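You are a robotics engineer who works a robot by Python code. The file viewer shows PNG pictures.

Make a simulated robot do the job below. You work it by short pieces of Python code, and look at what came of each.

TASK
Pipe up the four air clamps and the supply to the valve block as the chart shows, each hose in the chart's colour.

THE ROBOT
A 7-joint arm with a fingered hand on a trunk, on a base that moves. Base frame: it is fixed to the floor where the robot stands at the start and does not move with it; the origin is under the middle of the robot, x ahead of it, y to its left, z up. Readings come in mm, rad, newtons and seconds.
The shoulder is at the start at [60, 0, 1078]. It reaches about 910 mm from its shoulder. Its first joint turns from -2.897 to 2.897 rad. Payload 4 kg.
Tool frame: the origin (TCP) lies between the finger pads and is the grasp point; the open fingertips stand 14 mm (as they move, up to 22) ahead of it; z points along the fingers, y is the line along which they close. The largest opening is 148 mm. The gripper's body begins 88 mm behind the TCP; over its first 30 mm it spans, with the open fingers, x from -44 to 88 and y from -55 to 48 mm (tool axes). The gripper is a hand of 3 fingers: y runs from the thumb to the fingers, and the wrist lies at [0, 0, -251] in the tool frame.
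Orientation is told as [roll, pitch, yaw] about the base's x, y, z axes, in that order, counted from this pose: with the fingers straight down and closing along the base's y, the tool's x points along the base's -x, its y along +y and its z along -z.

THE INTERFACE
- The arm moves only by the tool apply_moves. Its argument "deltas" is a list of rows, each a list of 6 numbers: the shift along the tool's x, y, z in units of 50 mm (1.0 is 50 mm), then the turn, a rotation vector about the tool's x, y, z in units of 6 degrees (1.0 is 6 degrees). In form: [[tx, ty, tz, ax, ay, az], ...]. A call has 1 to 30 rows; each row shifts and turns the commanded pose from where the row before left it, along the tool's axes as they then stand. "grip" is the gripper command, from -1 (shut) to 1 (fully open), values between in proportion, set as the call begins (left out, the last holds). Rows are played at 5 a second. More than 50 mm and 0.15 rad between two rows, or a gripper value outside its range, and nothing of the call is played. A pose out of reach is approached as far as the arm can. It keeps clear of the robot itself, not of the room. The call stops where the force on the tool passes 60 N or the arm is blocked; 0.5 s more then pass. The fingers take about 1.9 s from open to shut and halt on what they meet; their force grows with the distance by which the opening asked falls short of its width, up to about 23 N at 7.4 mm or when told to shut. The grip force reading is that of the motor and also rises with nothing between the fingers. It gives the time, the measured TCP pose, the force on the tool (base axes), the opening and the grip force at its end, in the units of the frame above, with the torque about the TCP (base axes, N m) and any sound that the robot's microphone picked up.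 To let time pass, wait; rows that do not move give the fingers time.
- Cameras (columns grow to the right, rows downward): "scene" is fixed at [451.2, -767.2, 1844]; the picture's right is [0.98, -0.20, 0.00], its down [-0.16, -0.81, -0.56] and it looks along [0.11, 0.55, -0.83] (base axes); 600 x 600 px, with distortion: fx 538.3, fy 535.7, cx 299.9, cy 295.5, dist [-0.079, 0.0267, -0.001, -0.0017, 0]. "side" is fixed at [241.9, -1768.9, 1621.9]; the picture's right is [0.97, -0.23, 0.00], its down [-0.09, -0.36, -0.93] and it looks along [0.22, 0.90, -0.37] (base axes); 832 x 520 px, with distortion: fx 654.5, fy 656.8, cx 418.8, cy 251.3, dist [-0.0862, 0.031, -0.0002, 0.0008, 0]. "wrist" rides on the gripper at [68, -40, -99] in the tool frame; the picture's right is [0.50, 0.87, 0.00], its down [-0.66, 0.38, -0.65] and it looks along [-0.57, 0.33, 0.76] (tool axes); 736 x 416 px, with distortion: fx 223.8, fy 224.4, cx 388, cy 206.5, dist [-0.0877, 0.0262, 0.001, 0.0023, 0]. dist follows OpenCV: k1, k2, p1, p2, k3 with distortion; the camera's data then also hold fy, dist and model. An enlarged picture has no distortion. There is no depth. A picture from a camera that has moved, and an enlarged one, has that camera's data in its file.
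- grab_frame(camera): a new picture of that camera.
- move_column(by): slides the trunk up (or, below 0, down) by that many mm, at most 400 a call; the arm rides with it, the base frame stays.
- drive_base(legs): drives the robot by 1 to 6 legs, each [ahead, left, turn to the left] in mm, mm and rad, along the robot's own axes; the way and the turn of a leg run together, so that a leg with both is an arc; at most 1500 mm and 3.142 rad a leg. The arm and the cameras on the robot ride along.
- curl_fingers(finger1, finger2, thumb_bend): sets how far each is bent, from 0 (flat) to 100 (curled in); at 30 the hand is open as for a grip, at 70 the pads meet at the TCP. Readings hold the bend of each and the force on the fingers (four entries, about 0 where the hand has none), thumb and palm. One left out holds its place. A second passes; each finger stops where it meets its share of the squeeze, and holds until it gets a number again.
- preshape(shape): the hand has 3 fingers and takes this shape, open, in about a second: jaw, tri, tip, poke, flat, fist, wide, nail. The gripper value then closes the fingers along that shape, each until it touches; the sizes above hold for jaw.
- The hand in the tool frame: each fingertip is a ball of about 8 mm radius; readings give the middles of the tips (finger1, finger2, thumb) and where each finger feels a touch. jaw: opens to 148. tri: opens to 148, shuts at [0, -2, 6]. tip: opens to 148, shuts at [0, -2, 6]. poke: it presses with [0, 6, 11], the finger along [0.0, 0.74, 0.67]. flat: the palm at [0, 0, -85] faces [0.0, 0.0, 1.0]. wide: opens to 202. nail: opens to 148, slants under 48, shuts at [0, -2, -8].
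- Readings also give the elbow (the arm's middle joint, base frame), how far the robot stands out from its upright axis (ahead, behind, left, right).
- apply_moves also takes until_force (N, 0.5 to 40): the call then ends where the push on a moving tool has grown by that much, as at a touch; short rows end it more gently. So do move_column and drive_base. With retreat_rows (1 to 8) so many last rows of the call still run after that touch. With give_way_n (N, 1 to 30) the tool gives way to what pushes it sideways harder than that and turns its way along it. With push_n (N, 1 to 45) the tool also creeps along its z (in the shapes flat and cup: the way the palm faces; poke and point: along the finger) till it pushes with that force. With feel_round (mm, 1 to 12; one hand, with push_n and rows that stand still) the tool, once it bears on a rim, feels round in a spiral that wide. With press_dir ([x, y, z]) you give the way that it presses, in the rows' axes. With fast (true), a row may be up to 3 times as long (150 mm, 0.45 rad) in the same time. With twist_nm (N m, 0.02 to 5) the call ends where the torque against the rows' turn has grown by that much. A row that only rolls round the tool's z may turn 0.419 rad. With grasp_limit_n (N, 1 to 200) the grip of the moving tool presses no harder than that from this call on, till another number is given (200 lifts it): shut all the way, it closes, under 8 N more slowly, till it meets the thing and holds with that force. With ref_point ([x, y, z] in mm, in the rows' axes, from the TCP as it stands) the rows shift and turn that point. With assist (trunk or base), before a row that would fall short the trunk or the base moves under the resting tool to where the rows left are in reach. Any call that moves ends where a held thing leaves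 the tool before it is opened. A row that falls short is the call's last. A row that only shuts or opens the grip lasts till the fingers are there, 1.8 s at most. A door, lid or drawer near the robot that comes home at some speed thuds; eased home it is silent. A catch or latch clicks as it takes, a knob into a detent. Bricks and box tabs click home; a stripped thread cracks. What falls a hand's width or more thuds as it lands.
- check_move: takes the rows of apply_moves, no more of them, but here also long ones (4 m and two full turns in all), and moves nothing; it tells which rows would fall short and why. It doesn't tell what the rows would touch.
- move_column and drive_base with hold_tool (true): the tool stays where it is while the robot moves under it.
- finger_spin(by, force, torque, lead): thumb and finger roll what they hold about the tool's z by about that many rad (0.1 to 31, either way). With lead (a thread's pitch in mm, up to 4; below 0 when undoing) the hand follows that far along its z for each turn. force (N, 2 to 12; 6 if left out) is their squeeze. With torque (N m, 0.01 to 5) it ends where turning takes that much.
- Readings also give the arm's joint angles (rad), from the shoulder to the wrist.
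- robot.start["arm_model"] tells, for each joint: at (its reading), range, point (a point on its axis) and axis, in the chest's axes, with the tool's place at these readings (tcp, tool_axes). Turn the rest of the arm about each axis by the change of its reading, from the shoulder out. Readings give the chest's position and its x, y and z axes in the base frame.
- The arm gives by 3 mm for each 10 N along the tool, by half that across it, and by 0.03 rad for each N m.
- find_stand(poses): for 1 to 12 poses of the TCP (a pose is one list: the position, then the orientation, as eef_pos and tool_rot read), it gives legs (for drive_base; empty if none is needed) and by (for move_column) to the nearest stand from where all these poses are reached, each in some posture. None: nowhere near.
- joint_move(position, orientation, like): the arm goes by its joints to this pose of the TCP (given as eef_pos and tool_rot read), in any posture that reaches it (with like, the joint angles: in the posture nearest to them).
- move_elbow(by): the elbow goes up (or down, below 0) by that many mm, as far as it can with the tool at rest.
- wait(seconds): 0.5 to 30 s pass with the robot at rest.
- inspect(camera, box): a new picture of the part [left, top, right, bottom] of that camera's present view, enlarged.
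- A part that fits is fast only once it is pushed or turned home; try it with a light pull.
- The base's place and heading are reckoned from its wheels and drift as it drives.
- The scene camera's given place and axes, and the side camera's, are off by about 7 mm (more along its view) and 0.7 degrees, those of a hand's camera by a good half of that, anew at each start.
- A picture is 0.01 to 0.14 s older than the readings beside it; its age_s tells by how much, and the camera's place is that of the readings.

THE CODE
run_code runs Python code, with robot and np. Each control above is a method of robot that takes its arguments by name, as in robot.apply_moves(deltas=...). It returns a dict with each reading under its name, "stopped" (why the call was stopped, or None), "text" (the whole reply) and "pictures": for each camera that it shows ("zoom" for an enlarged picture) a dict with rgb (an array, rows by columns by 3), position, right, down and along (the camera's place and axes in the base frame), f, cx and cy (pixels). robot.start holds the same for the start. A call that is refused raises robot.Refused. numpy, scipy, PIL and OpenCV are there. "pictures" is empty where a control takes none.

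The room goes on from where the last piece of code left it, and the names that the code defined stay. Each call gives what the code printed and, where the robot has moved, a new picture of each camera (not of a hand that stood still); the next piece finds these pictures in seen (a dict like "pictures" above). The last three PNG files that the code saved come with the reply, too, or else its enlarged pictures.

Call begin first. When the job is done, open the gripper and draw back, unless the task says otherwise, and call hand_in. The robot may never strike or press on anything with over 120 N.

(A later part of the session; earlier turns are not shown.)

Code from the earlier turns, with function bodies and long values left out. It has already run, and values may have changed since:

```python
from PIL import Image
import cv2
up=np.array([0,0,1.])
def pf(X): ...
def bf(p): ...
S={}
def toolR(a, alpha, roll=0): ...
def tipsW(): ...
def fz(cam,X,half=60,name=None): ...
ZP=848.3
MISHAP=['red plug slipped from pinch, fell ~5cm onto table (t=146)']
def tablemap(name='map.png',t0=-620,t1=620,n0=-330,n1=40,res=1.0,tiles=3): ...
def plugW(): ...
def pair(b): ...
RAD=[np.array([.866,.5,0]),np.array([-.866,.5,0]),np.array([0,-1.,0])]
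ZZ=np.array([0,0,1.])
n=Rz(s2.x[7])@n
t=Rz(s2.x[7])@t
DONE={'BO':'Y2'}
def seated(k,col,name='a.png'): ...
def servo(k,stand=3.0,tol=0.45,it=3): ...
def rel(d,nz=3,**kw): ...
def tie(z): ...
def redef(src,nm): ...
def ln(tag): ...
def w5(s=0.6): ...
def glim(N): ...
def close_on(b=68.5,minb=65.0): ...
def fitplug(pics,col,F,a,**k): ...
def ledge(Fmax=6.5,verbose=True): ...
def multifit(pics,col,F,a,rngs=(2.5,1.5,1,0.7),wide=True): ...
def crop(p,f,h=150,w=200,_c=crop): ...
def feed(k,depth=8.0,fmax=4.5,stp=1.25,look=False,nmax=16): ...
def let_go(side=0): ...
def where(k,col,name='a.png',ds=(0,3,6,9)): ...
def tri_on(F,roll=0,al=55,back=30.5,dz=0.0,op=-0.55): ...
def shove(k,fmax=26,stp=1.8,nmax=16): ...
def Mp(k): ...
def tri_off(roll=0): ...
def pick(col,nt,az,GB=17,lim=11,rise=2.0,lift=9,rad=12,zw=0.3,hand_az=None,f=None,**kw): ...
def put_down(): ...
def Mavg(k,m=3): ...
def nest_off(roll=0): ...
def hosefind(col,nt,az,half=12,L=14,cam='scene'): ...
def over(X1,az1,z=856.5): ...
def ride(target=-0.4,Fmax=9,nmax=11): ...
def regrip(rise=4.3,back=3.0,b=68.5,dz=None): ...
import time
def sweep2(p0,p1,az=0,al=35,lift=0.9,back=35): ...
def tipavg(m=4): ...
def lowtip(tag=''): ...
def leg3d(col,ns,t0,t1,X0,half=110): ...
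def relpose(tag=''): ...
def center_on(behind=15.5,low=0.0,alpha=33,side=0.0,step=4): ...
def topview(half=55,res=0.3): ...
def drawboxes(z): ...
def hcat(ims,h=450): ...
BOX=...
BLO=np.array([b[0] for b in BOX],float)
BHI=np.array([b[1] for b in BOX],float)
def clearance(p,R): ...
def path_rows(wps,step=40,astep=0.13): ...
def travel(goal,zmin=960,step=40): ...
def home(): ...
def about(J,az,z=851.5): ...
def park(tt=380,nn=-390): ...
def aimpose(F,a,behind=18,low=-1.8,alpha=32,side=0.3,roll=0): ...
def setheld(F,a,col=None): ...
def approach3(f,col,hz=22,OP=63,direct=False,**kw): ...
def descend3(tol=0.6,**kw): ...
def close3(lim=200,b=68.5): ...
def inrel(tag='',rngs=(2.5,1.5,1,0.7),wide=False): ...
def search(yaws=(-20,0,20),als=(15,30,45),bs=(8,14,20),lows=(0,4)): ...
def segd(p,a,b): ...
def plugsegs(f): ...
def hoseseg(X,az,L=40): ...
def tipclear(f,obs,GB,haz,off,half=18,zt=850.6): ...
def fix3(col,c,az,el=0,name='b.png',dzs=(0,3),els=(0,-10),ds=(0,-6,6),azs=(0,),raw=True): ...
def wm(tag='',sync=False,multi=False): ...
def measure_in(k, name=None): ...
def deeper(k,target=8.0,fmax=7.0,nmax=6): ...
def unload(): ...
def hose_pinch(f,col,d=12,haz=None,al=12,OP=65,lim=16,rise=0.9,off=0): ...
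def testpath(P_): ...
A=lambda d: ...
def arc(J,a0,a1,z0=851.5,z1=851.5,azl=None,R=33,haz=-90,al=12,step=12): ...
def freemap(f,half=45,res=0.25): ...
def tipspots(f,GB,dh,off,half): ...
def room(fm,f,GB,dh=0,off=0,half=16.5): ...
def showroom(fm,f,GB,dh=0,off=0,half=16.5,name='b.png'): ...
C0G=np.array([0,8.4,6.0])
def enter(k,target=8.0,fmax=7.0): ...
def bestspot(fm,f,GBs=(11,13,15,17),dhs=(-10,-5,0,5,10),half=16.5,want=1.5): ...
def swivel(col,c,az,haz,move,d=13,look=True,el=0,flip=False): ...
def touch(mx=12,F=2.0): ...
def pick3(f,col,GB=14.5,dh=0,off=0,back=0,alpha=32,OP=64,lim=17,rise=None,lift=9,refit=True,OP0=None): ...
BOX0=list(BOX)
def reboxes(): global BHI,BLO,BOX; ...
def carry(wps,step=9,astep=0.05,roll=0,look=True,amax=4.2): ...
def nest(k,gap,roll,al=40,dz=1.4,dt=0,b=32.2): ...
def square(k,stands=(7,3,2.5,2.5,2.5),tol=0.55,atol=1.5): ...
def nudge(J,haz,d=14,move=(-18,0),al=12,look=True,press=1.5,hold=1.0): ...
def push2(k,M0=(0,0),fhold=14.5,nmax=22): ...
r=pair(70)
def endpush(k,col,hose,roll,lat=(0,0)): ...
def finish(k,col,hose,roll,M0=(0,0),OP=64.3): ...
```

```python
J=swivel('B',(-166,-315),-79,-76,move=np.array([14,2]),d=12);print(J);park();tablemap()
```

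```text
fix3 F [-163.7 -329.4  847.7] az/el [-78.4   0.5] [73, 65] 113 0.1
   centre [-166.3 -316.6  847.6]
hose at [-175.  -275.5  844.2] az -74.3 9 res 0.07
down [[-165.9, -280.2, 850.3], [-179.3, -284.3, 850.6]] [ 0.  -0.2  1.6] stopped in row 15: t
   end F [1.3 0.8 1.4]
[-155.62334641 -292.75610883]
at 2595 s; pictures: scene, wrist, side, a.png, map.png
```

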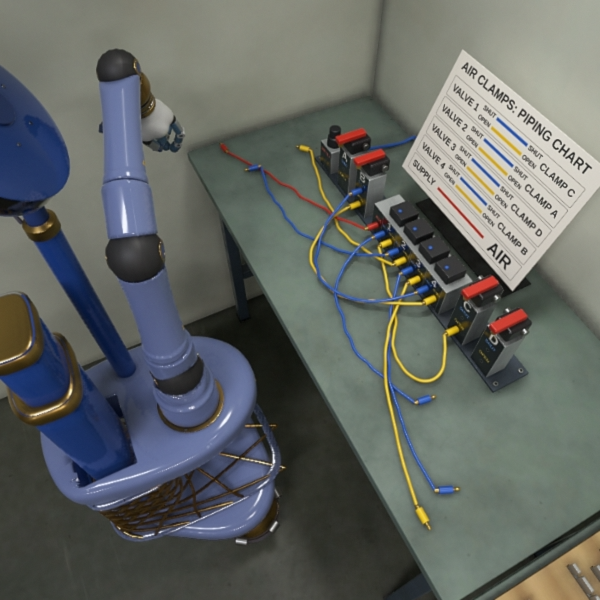

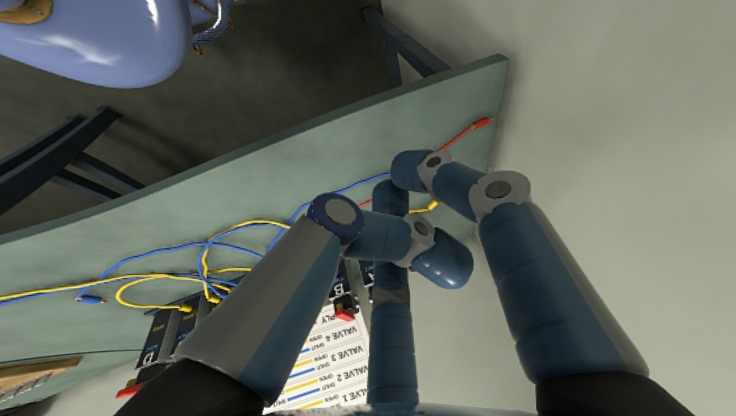

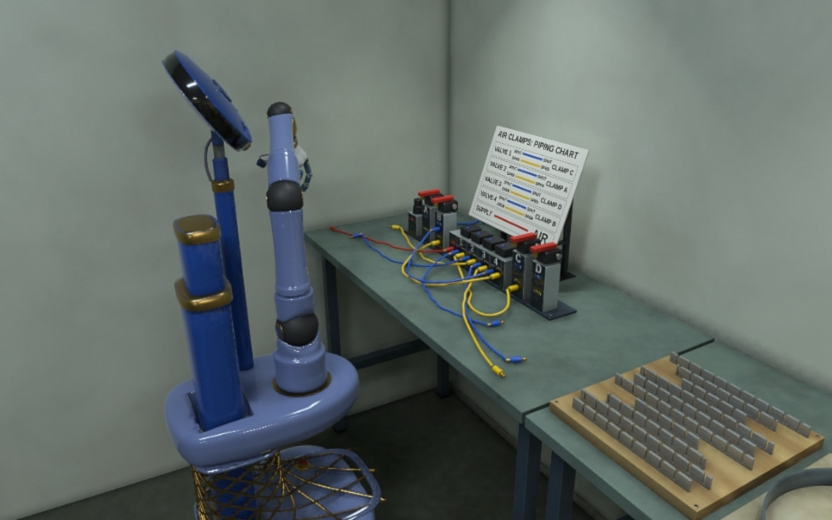

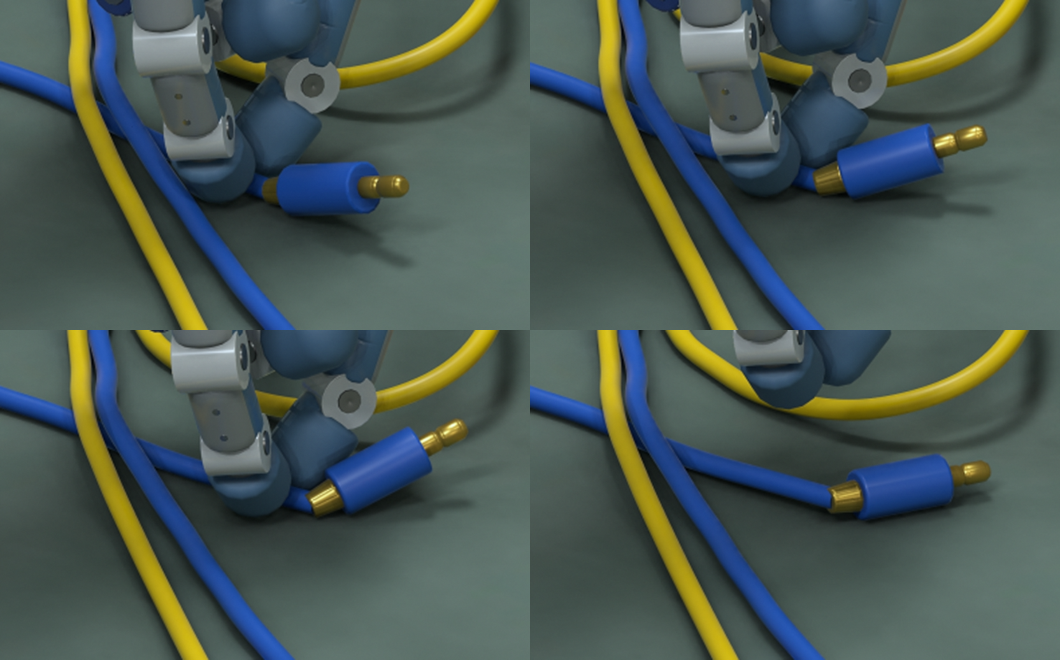

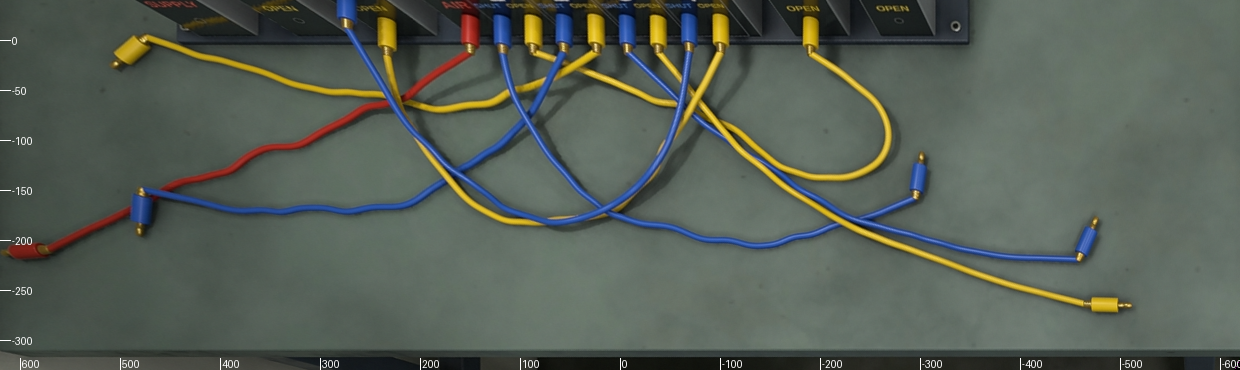

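```python
f=fix3('B',[-137,-298,848],-7,dzs=(0,),els=(0,),name=None);fm=freemap(f);kw,rm=bestspot(fm,f,GBs=(15,17));assert rm>0
pick3(f,'B',alpha=39,rise=1.0,**kw)
carry([(-118,-296,880,-3),(-100,-275,900,0),(-80,-240,915,0),(-60,-210,926,0)])
tablemap()
```

```text
fix3 F [-126.5 -301.2  847.5] az/el [-8.6  0.4] [71, 69] 130 0.06
   centre [-139.3 -299.3  847.4]
spot GB 15 dh 0 off 0 room [9.5, 18.5] axis z 847.4
   above inl 122 [44, 60, 24] behind 18.4 side -1.1 low 22.0 yaw 0.3 alpha 38.8
   refit d [0.3 1.1 1.6] [ 0.1 -0. ]
touch [[-135.4, -283.1, 850.1], [-142.0, -315.0, 850.8]] [-0.4  0.1  2.8] stopped in row 8: th
rise 1.0 bend [66.0, 66.0] ff [7.2, 7.7] gap 25.1 F [0.8 0.1 3.9]
held behind 13.2 above 2.4 yaw -1.6 alpha 39.9 inl 28 c [-2.  5.  7.] gap 25.5 ff [4.7, 5.0] F [-0.1 -0.3  0.1]
[-118, -296, 880, -3] behind 13.4 above 3.0 yaw -3.8 alpha 37.7 inl 27 c [-1.  5.  7.] gap 24.3 ff [4.7, 5.0] F [-0.5  0.9 -0.6]
[-100, -275, 900, 0] behind 13.8 above 3.3 yaw -2.5 alpha 37.5 inl 27 c [-1.  5.  7.] gap 24.3 ff [4.5, 4.8] F [-0.7 -0.1 -0.5]
[-80, -240, 915, 0] behind 15.3 above 3.7 yaw -1.0 alpha 35.8 inl 23 c [-1.  5.  7.] gap 24.3 ff [4.5, 5.0] F [ 0.  -0.3 -0.7]
[-60, -210, 926, 0] behind 14.4 above 3.6 yaw -1.8 alpha 37.5 inl 25 c [-1.  5.  7.] gap 24.3 ff [4.5, 5.0] F [ 0.7 -0.4 -0.7]
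at 2617 s; pictures: scene, wrist, side, b.png, map.png
```

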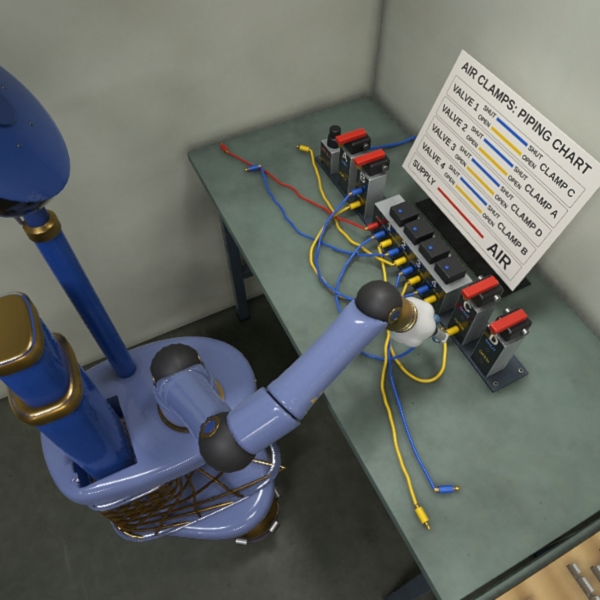

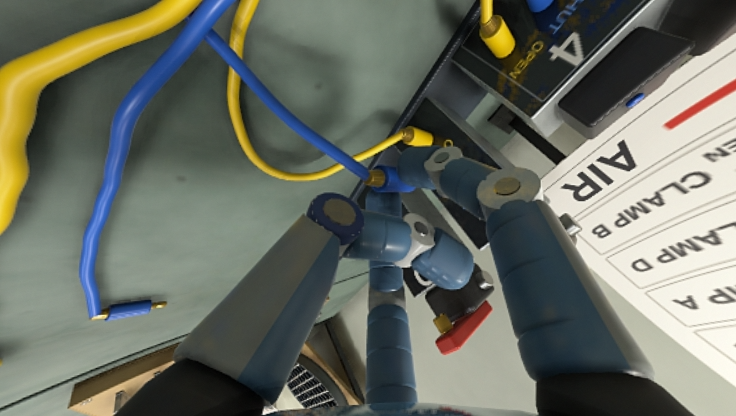

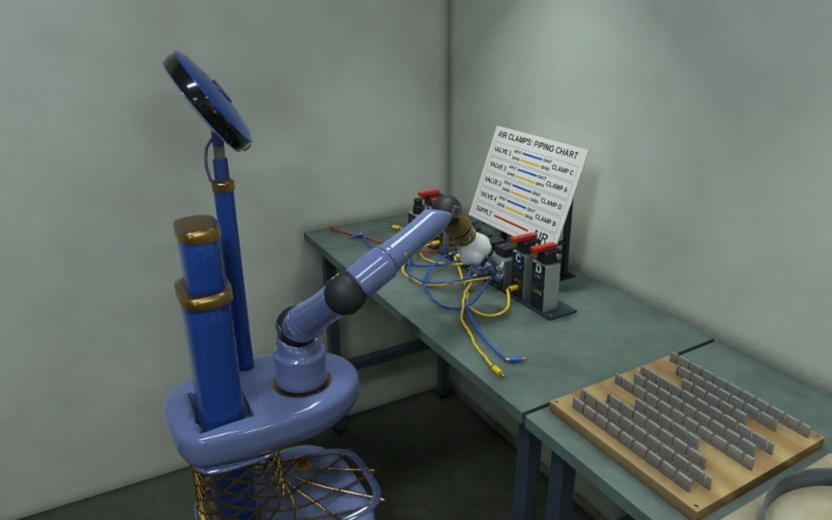

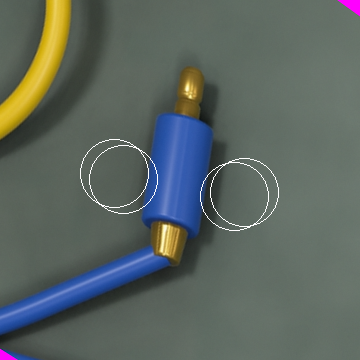

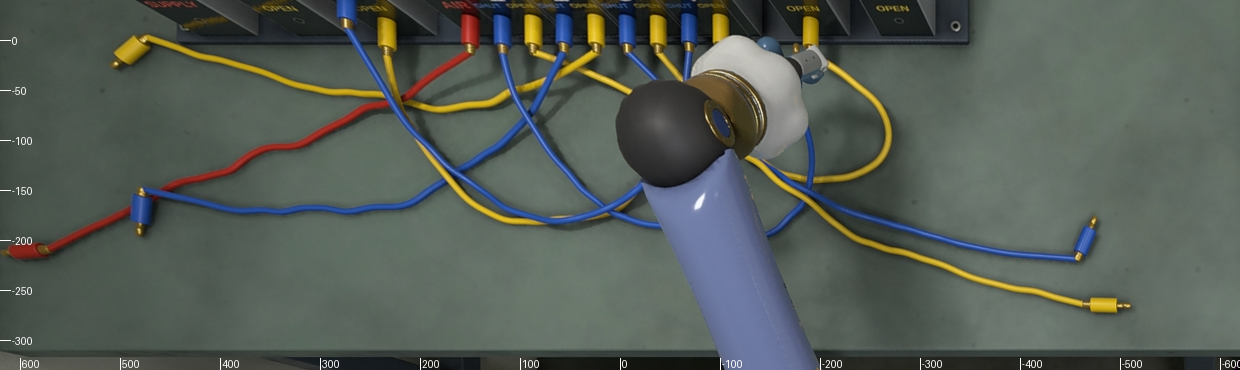

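```python
carry([(-42,-204.6,925,0),(-27,-204.6,923.8,0)],amax=5.0)
dep=enter('CS')
```

```text
[-42, -205, 925, 0] behind 14.9 above 3.6 yaw -1.4 alpha 35.6 inl 23 c [-1.  5.  7.] gap 24.3 ff [4.4, 4.8] F [ 0.1  0.2 -0.2]
[-27, -205, 924, 0] behind 14.7 above 3.5 yaw -2.2 alpha 35.5 inl 26 c [-1.  5.  7.] gap 24.3 ff [4.5, 5.0] F [-0.7  0.2 -1.1]
held F [ -30.  -203.3  922.8] az/el [-2.5 -1.4] [32, 26, 11] 55 0.12
   tip [ -16.1 -203.9  922.5] yaw/alpha [-3.8 37. ] pinch behind 13.2 side -1.3 above 3.7 woff [0. 0. 0.]
   err [-16.1   0.7  -1. ]
held F [ -16.1 -204.6  924.1] az/el [-0.5  1.1] [34, 29, 4] 60 0.07
   tip [  -2.1 -204.7  924.4] yaw/alpha [-4.2 35.5] pinch behind 12.4 side -0.9 above 3.7 woff [0. 0. 0.]
   err [-2.1 -0.2  0.9]
held F [ -16.1 -204.6  923.7] az/el [0.1 1. ] [32, 28, 4] 57 0.12
   tip [  -2.1 -204.6  924. ] yaw/alpha [-3.6 35.7] pinch behind 12.3 side -0.8 above 3.7 woff [0. 0. 0.]
   err [-2.1  0.   0.4]
Traceback (most recent call last):
  File "code250", line 2, in <module>
    dep=enter('CS')
  File "code208", line 6, in enter
    F,a=plugW();x=e[0];x+=4.5;rel(n*4.5,step=1.5,nz=3);setheld(F+4.5*n,a)
                              ~~~^^^^^^^^^^^^^^^^^^^^^
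  File "code98", line 2, in rel
    return upd(robot.apply_moves(deltas=path_rows([(S['p']+d,None)],step=kw.pop('step',5))+[Z]*nz,**kw))
                                        ~~~~~~~~~^^^^^^^^^^^^^^^^^^^^^^^^^^^^^^^^^^^^^^^^^
  File "code177", line 25, in path_rows
    if c[0]<min(5,c0[0]-1.5) or c[1]<min(0.5,c0[1]-1.5): raise RuntimeError('clearance %.0f %.0f at %s'%(c[0],c[1],pf(q).round()))
                                                         ^^^^^^^^^^^^^^^^^^^^^^^^^^^^^^^^^^^^^^^^^^^^^^^^^^^^^^^^^^^^^^^^^^^^^^^^^
RuntimeError: clearance 20 0 at [ -32. -205.  930.]
at 2622 s; pictures: scene, wrist, side, 4328_zoom.png, 4329_zoom.png, 4330_zoom.png
```

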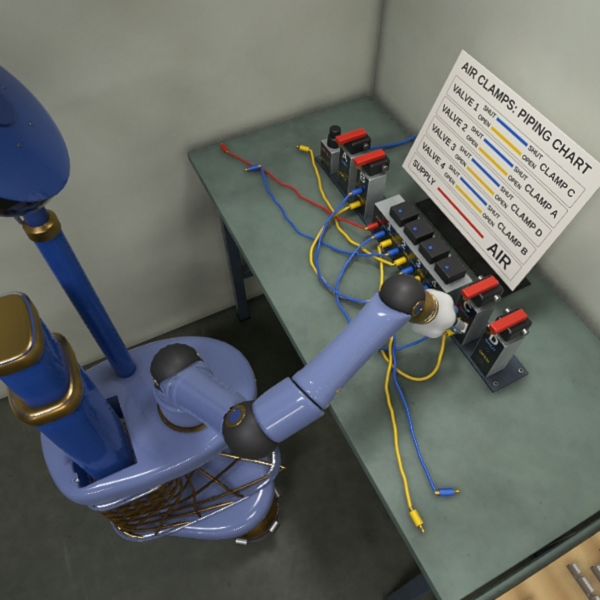

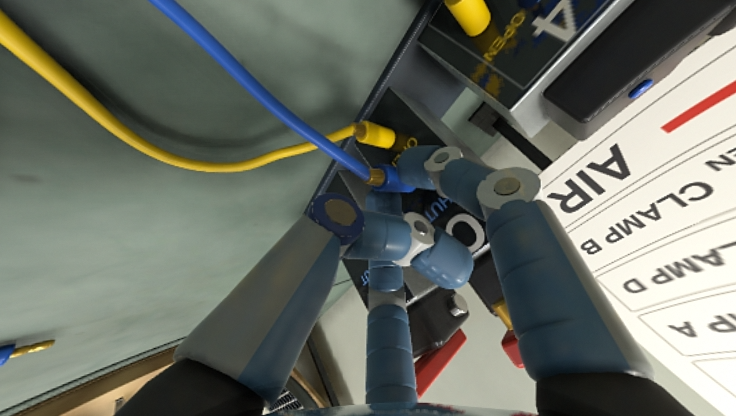

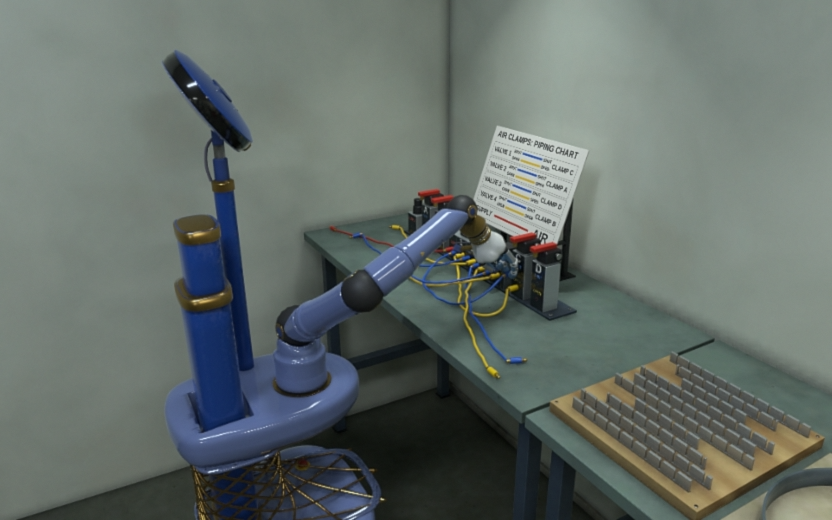

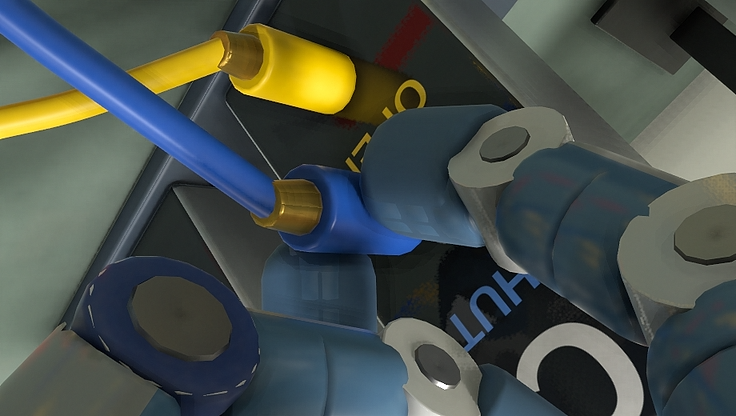

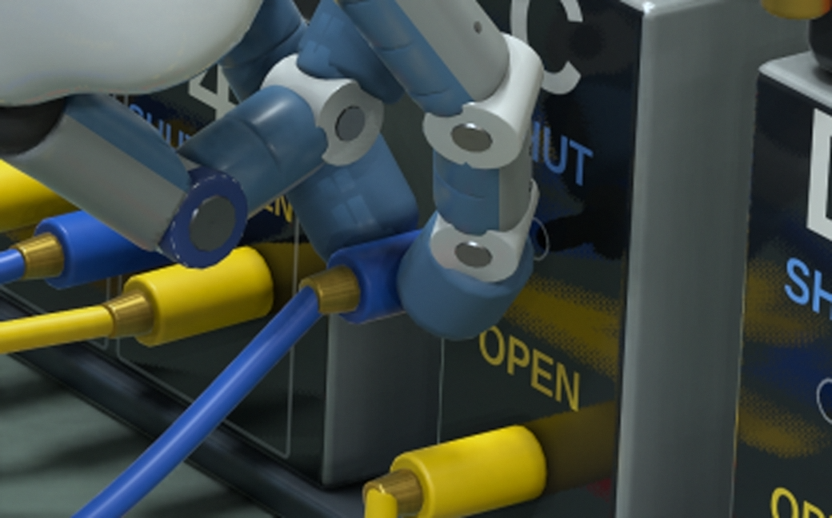

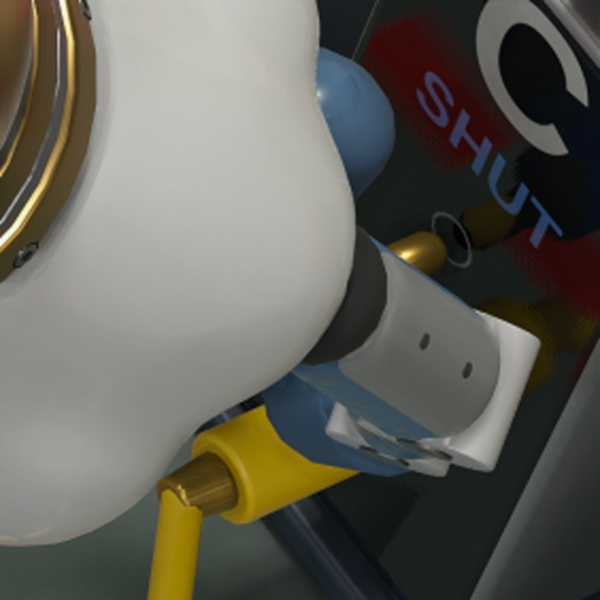

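```python
def cleardetail(p,R,top=4):
    T=np.array(S['r']['fingertips']);FP=[];nm=[]
    for i in range(3):
        if T[i][2]<-25: FP+=[[*T[i],9],[*(RAD[i]*23-39*ZZ),11]];nm+=['f%d tip'%i,'f%d mid'%i]
        else: FP+=[[*T[i],8.5],[*(T[i]+17*RAD[i]-13*ZZ),10],[*(T[i]+32*RAD[i]-41*ZZ),11]];nm+=['f%d tip'%i,'f%d j1'%i,'f%d j2'%i]
    Q=np.array(FP);m=len(BOX)-1;X=pf(p+Q[:,:3]@R.T)[:,None];d=np.linalg.norm(np.maximum(0,np.maximum(BLO[:m]-X,X-BHI[:m])),axis=2)-Q[:,3:4]
    for ix in np.argsort(d.ravel())[:top]:
        i,j=np.unravel_index(ix,d.shape);print(nm[i],X[i,0].round(1),'box',BLO[j],BHI[j],'d %.1f'%d[i,j])
cleardetail(S['p'],S['R']);cleardetail(S['p']+10*n,S['R']);print(S['r']['fingertips'],S['r']['finger forces'])
z1=fz('side',bf([-25,-205,960]),60);z2=fz('scene',bf([-25,-205,960]),70);Image.fromarray(hcat([z1['rgb'],z2['rgb']],520)).save('a.png')
```

```text
f2 tip [ -35.4 -204.   977.6] box [ -24.  -215.5  984. ] [  64.  -193.5 1025. ] d 4.1
f1 j1 [ -28.8 -232.2  941.5] box [   0.  -231.5  841.4] [  58.  -177.5  978. ] d 18.8
f0 tip [ -28.  -193.4  928.6] box [   0.  -231.5  841.4] [  58.  -177.5  978. ] d 19.5
f0 j1 [ -29.9 -178.7  944. ] box [   0.  -231.5  841.4] [  58.  -177.5  978. ] d 19.9
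f2 tip [ -25.4 -204.   977.6] box [ -24.  -215.5  984. ] [  64.  -193.5 1025. ] d -2.5
f1 j1 [ -18.8 -232.2  941.5] box [   0.  -231.5  841.4] [  58.  -177.5  978. ] d 8.8
f0 tip [ -18.  -193.4  928.6] box [   0.  -231.5  841.4] [  58.  -177.5  978. ] d 9.5
f0 j1 [ -19.9 -178.7  944. ] box [   0.  -231.5  841.4] [  58.  -177.5  978. ] d 9.9
[[10.9, 6.6, 6.3], [-13.1, 3.0, 7.0], [0.7, 29.3, -37.9]] [4.5, 4.8, 0.0, 0.1, 0.1, 0.1]
at 2622 s; pictures: a.png
```

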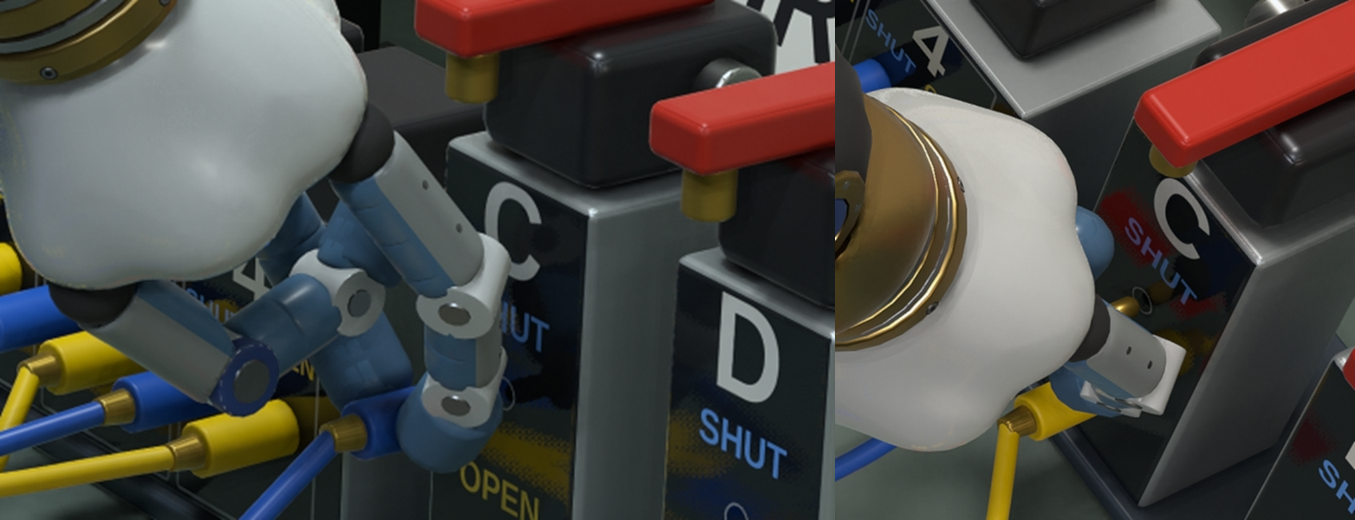

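```python
z1=fz('side',bf([-12,-205,995]),28);z2=fz('scene',bf([-12,-205,995]),32)
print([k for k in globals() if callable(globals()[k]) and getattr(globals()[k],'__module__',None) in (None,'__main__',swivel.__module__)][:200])
def ppx(z,X):
    v=X-z['position'];return np.array([z['cx']+z['f']*(v@z['right'])/(v@z['along']),z['cy']+z['f']*(v@z['down'])/(v@z['along'])])
ims=[]
for z in (z1,z2):
    im=z['rgb'].copy()
    for zz in (984,990):
        for th in np.linspace(0,2*np.pi,40):
            q=ppx(z,bf([-12+5*np.cos(th),-204.6+5*np.sin(th),zz]));cv2.circle(im,tuple(q.round().astype(int).tolist()),1,(0,255,255) if zz==984 else (255,0,255),-1)
    q=ppx(z,tipsW()[2]);cv2.circle(im,tuple(q.round().astype(int).tolist()),int(8*z['f']/((tipsW()[2]-z['position'])@z['along'])),(0,255,0),1)
    ims.append(im)
Image.fromarray(hcat(ims,520)).save('a.png')
```

```text
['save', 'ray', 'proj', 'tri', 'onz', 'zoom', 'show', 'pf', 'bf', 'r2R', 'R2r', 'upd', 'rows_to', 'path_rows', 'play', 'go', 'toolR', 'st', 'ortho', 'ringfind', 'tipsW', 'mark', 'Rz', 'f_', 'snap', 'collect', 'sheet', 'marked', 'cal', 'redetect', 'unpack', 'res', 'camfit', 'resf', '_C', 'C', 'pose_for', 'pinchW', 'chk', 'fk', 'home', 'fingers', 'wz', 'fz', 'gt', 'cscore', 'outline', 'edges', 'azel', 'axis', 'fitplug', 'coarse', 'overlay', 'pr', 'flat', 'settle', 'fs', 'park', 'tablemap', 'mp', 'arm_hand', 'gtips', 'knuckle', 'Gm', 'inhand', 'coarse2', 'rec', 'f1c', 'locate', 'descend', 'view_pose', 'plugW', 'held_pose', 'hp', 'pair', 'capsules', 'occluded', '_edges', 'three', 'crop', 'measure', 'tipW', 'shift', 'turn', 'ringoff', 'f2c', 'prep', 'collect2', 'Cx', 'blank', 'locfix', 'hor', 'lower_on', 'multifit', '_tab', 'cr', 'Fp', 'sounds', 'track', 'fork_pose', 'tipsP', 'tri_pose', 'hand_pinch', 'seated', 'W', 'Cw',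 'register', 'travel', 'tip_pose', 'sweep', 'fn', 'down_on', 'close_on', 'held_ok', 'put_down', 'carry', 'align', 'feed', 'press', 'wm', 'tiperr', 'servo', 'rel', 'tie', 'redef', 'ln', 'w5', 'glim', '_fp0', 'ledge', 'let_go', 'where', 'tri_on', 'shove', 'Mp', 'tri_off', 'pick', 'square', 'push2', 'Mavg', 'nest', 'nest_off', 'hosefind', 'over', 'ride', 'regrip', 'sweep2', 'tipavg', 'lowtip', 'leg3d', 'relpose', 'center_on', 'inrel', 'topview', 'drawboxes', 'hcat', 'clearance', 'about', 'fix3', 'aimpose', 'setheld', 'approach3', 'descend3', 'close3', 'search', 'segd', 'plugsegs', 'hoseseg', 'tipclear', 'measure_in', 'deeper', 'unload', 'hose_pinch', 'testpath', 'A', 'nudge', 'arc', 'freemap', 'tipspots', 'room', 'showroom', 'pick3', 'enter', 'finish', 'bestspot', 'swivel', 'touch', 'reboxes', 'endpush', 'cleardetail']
at 2622 s; pictures: a.png
```

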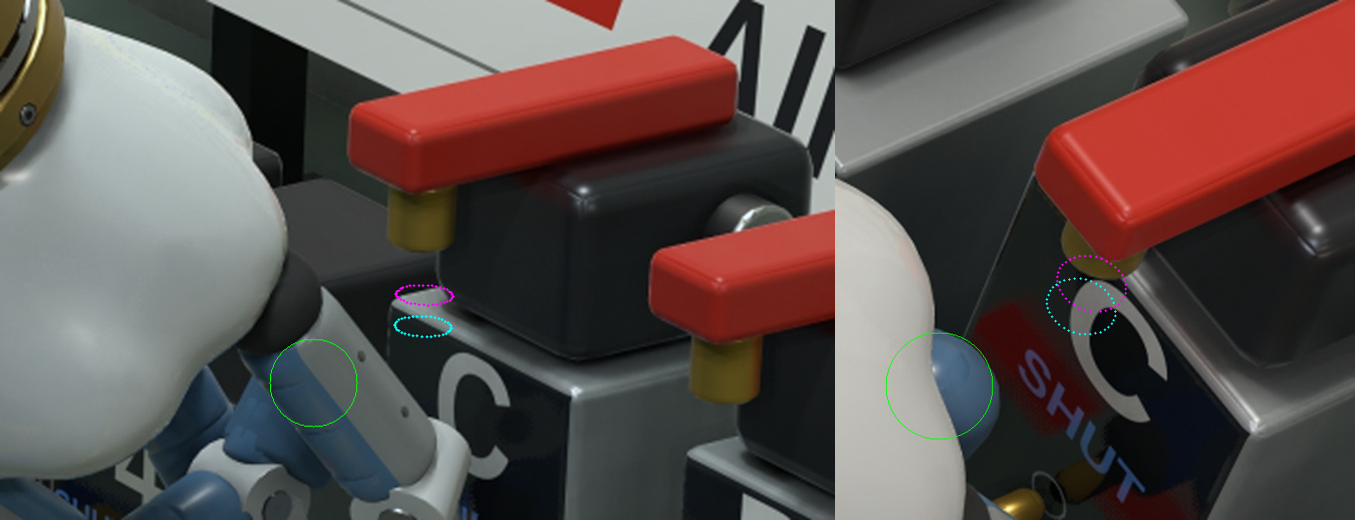

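```python
print(BOX0)
BOX0=[((b[0][0],b[0][1],998),b[1]) if b[0][2]==984 and b[0][0]==-24 else b for b in BOX0];reboxes();print(clearance(S['p']+11*n,S['R']))
dep=enter('CS')
```

```text
[((0, 263.8, 841.4), (58, 317.8, 978)), ((5, 256.8, 975), (64, 324.8, 1011)), ((-24, 279.8, 984), (64, 301.8, 1025)), ((0, 178.5, 841.4), (58, 232.5, 978)), ((5, 171.5, 975), (64, 239.5, 1011)), ((-24, 194.5, 984), (64, 216.5, 1025)), ((0, -231.5, 841.4), (58, -177.5, 978)), ((5, -238.5, 975), (64, -170.5, 1011)), ((-24, -215.5, 984), (64, -193.5, 1025)), ((0, -316.6, 841.4), (58, -262.6, 978)), ((5, -323.6, 975), (64, -255.60000000000002, 1011)), ((-24, -300.6, 984), (64, -278.6, 1025)), ((0, -137, 841.4), (70, 152, 934)), ((6, -130, 934), (65, 105, 962)), ((0, 360, 841.4), (60, 412, 985)), ((90, -260, 841.4), (250, 260, 1300)), ((-320, -900, 791.4), (400, 640, 841.4))]
[np.float64(13.773482751251208), np.float64(7.81570548176629)]
held F [ -16.1 -204.6  923.8] az/el [0.2 0.9] [32, 30, 4] 59 0.12
   tip [  -2.1 -204.6  924. ] yaw/alpha [-3.6 35.7] pinch behind 12.2 side -0.8 above 3.7 woff [0. 0. 0.]
   err [-2.1  0.   0.5]
held F [ -17.8 -205.2  923.6] az/el [1.2 1. ] [34, 32, 3] 55 0.13
   tip [  -3.8 -204.9  923.9] yaw/alpha [-2.6 35.7] pinch behind 10.4 side -1.2 above 2.8 woff [0. 0. 0.]
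   err [-3.8 -0.3  0.3]
held F [ -17.2 -204.8  922.4] az/el [ 0.1 -0.4] [34, 28, 5] 53 0.14
   tip [  -3.2 -204.8  922.3] yaw/alpha [-2.4 36.2] pinch behind 10.8 side -1.6 above 3.5 woff [0. 0. 0.]
   err [-3.2 -0.2 -1.2]
held F [ -17.1 -204.8  923.7] az/el [ 0.6 -0.2] [34, 30, 4] 50 0.13
   tip [  -3.1 -204.6  923.7] yaw/alpha [-1.9 36. ] pinch behind 11.3 side 0.2 above 3.7 woff [0. 0. 0.]
   err [-3.1 -0.   0.1]
   depth 2.8 az 0.6 el -0.3 inl 0 F [-0.1 -0.3 -0.4] ff [0.1, 0.0] tips [[-24.0, 11.0, 6.0], [-28.0, -8.0, 5.0]]
at 2627 s; pictures: scene, wrist, side, 4362_zoom.png, 4363_zoom.png, 4364_zoom.png
```

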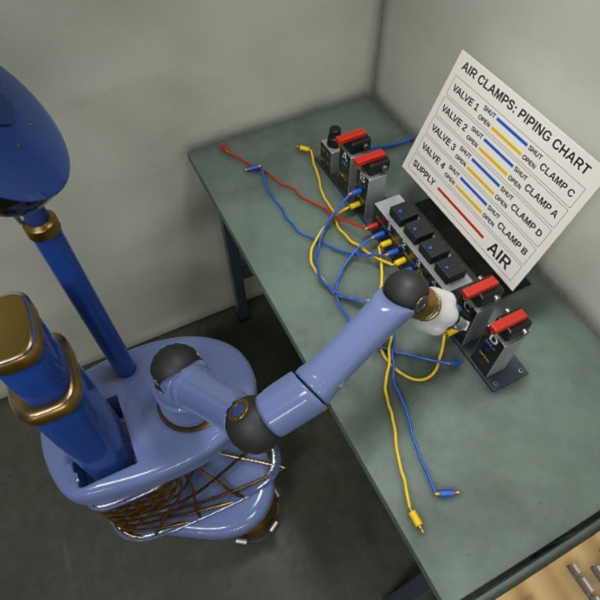

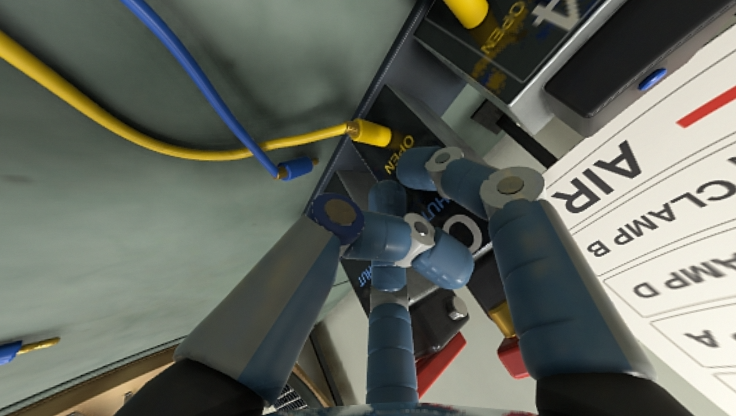

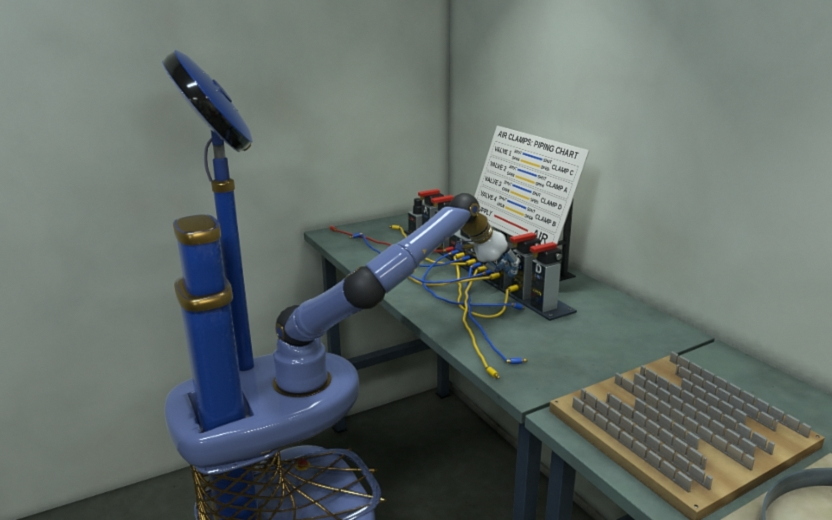

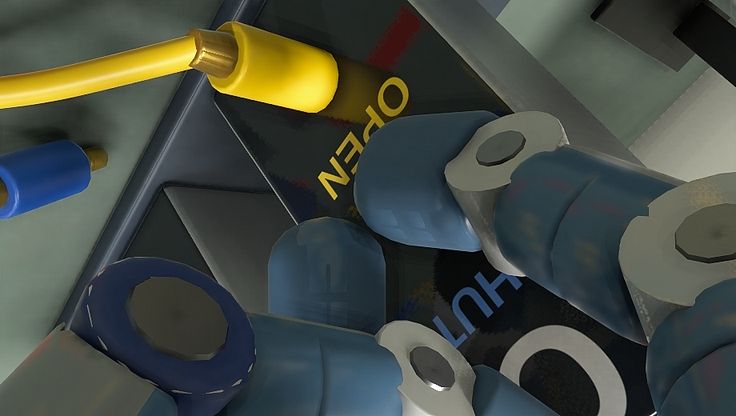

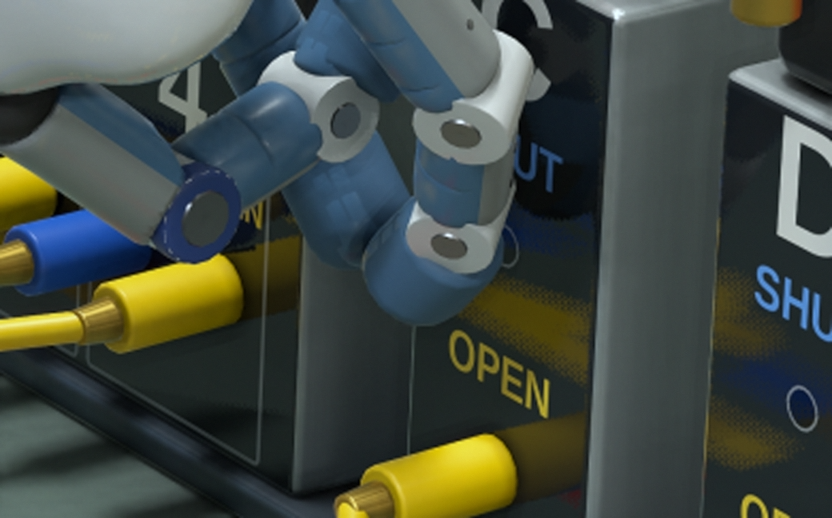

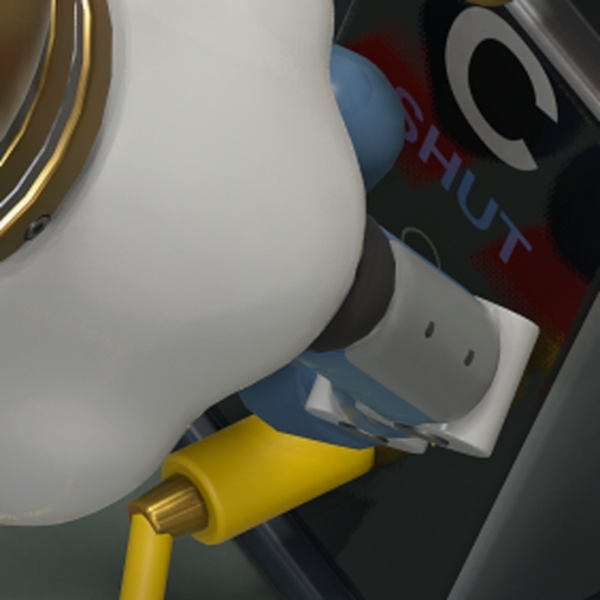

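```python
MISHAP.append('blue plug (valve 1 hose) slipped from the pinch in front of C SHUT and fell ~7 cm onto the table')
S['holding']=False;rel(-n*45,step=15,nz=0);pair(63);glim(200);park();tablemap()
z1=fz('scene',bf([-90,-230,850]),130);z2=fz('side',bf([-90,-230,860]),100);Image.fromarray(hcat([z1['rgb'],z2['rgb']],520)).save('a.png')
```

```text
at 2634 s; pictures: scene, wrist, side, map.png, a.png
```

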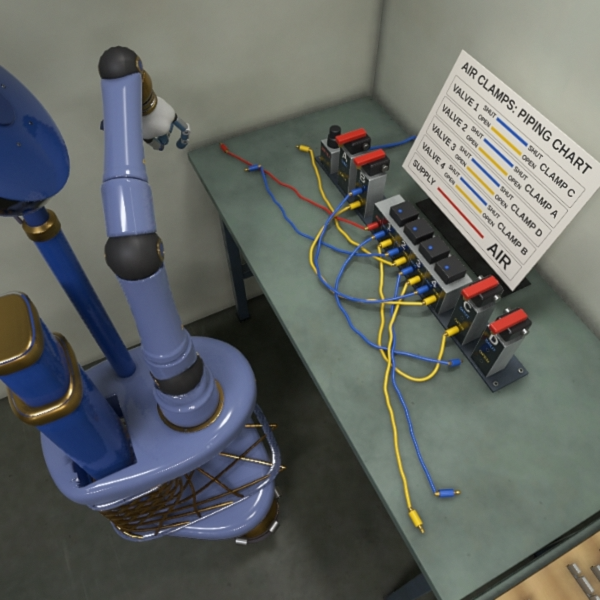

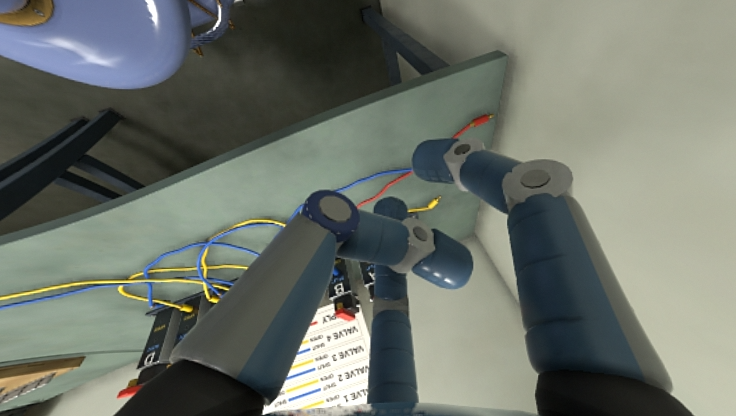

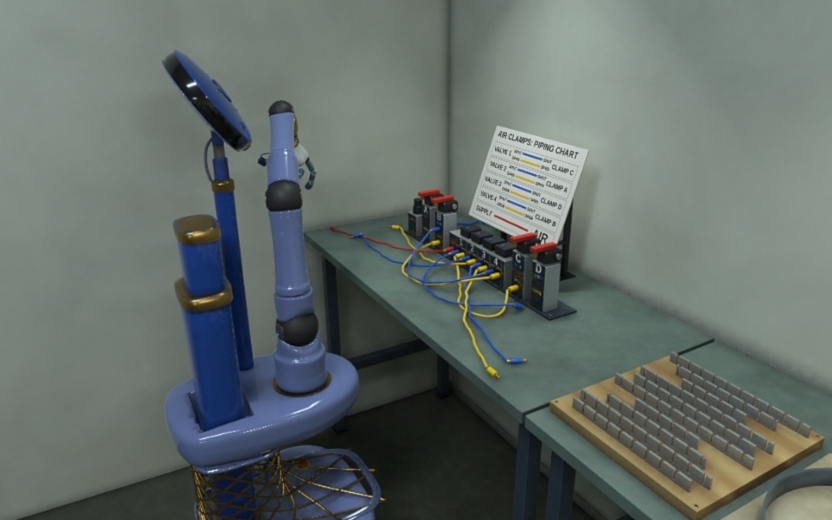

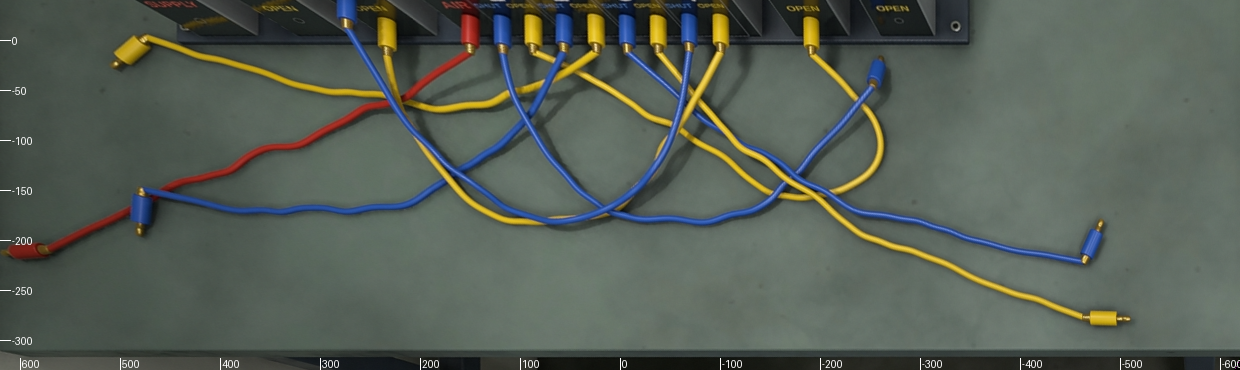

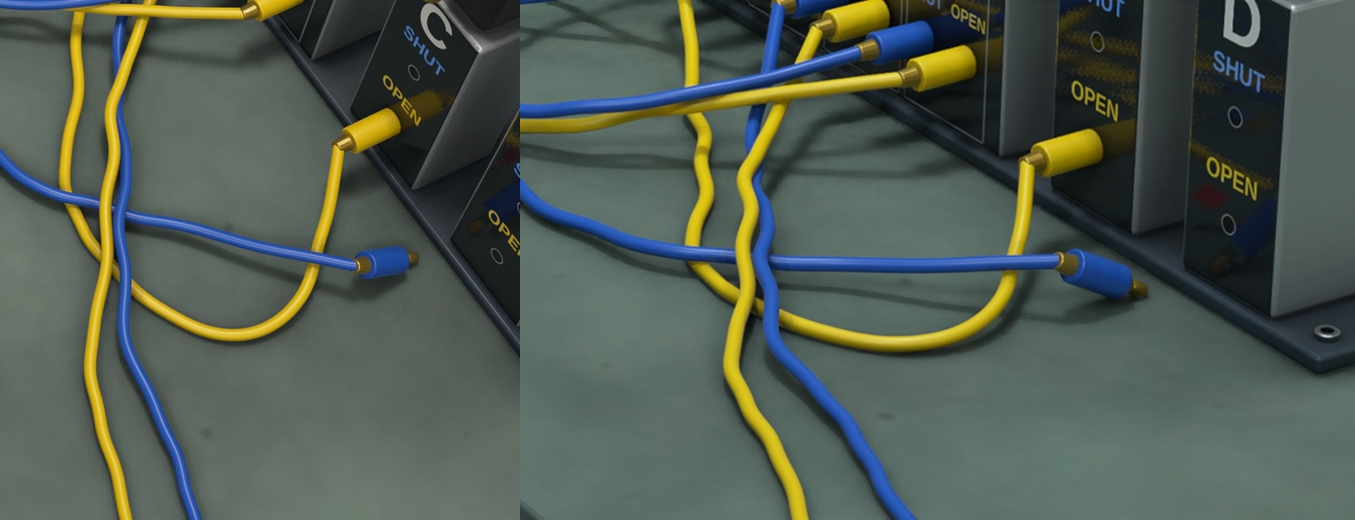

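```python
f=fix3('B',[-38,-261,853],-15,el=-25,dzs=(0,3),els=(0,-8,8),name='a.png'); fm=freemap(f); kw,rm=bestspot(fm,f,GBs=(15,17,19)); print(C0G,ZP)
```

```text
fix3 F [ -27.5 -260.5  849. ] az/el [ -2.7 -28.1] [57, 63] 111 0.06
   centre [ -39.  -260.   855.1]
spot GB 15 dh 0 off 0 room [1.4, 18.4] axis z 856.0
[0.  8.4 6. ] 848.3
at 2634 s; pictures: a.png, b.png
```

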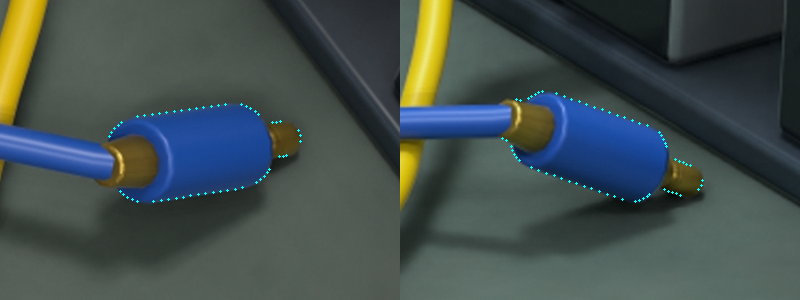

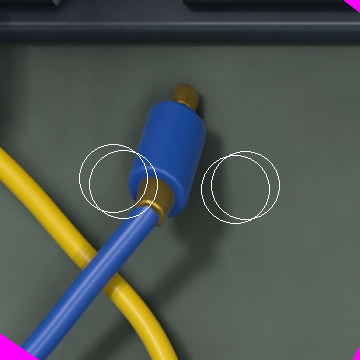

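```python
CP=np.array([0,5.3,6.5])
def hipose(F,a,GB,alpha,above,roll=0):
    G=toolR(a,alpha,roll);u=up-a*(a@up);u/=np.linalg.norm(u);return F-GB*a+above*u-G@CP,G
pair(64)
Y3seg=(bf([-35,-204.6,879]),bf([-71,-248,860]))
for al in (36,40,44):
  for ro in (0,10,18):
    p,G=hipose(f['F'],f['a'],17,al,0.5,ro);T=np.array(S['r']['fingertips'])
    pts=[p+G@q for q in (T[0],T[0]+17*RAD[0]-13*ZZ,T[0]+25*RAD[0]-27*ZZ)]
    print(al,ro,np.round(clearance(p,G),1),np.round(clearance(p+up*22,G),1),[round(segd(q,*Y3seg)-13,1) for q in pts],pf(p+G@T[1]).round(1))
leg3d('Y',[-50,-60,-70,-80],-290,-205,bf([-65,-245,862]),half=60)
```

```text
36 0 [-2.6  9.7] [-5.6 14.2] [np.float64(11.5), np.float64(6.0), np.float64(6.2)] [ -38.5 -276.   858.8]
36 10 [-5.1 12.2] [-8.4 12.2] [np.float64(12.1), np.float64(10.3), np.float64(14.7)] [ -39.8 -276.3  856.4]
36 18 [-2.  10.4] [-6.1 10.4] [np.float64(13.0), np.float64(14.5), np.float64(21.3)] [ -40.9 -276.2  854.3]
40 0 [ 6.  10.4] [ 1.6 14.5] [np.float64(11.4), np.float64(5.1), np.float64(5.5)] [ -38.6 -276.   859.2]
40 10 [ 4.  14.5] [-0.6 15.2] [np.float64(12.0), np.float64(9.7), np.float64(14.0)] [ -39.9 -276.3  856.7]
40 18 [ 6.8 13.4] [ 1.4 13.4] [np.float64(12.9), np.float64(13.9), np.float64(20.7)] [ -41.  -276.2  854.6]
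44 0 [14.7 11. ] [ 9.  14.9] [np.float64(11.2), np.float64(4.2), np.float64(4.9)] [ -38.7 -276.   859.5]
44 10 [13.2 14.4] [ 7.2 18.3] [np.float64(11.9), np.float64(9.0), np.float64(13.4)] [ -40.1 -276.4  857. ]
44 18 [15.7 16.5] [ 9.  16.5] [np.float64(12.8), np.float64(13.3), np.float64(20.1)] [ -41.2 -276.3  854.9]
-50 [[-226.9, 27.5], [-258.7, 19.4]]
-60 [[-236.0, 7.3], [-237.1, 24.0], [-286.9, 83.4]]
-70 [[-246.6, 10.0]]
-80 [[-254.9, 11.3], [-278.2, 77.6]]
at 2635 s; pictures: scene, wrist, side, 4380_zoom.png, 4381_zoom.png
```

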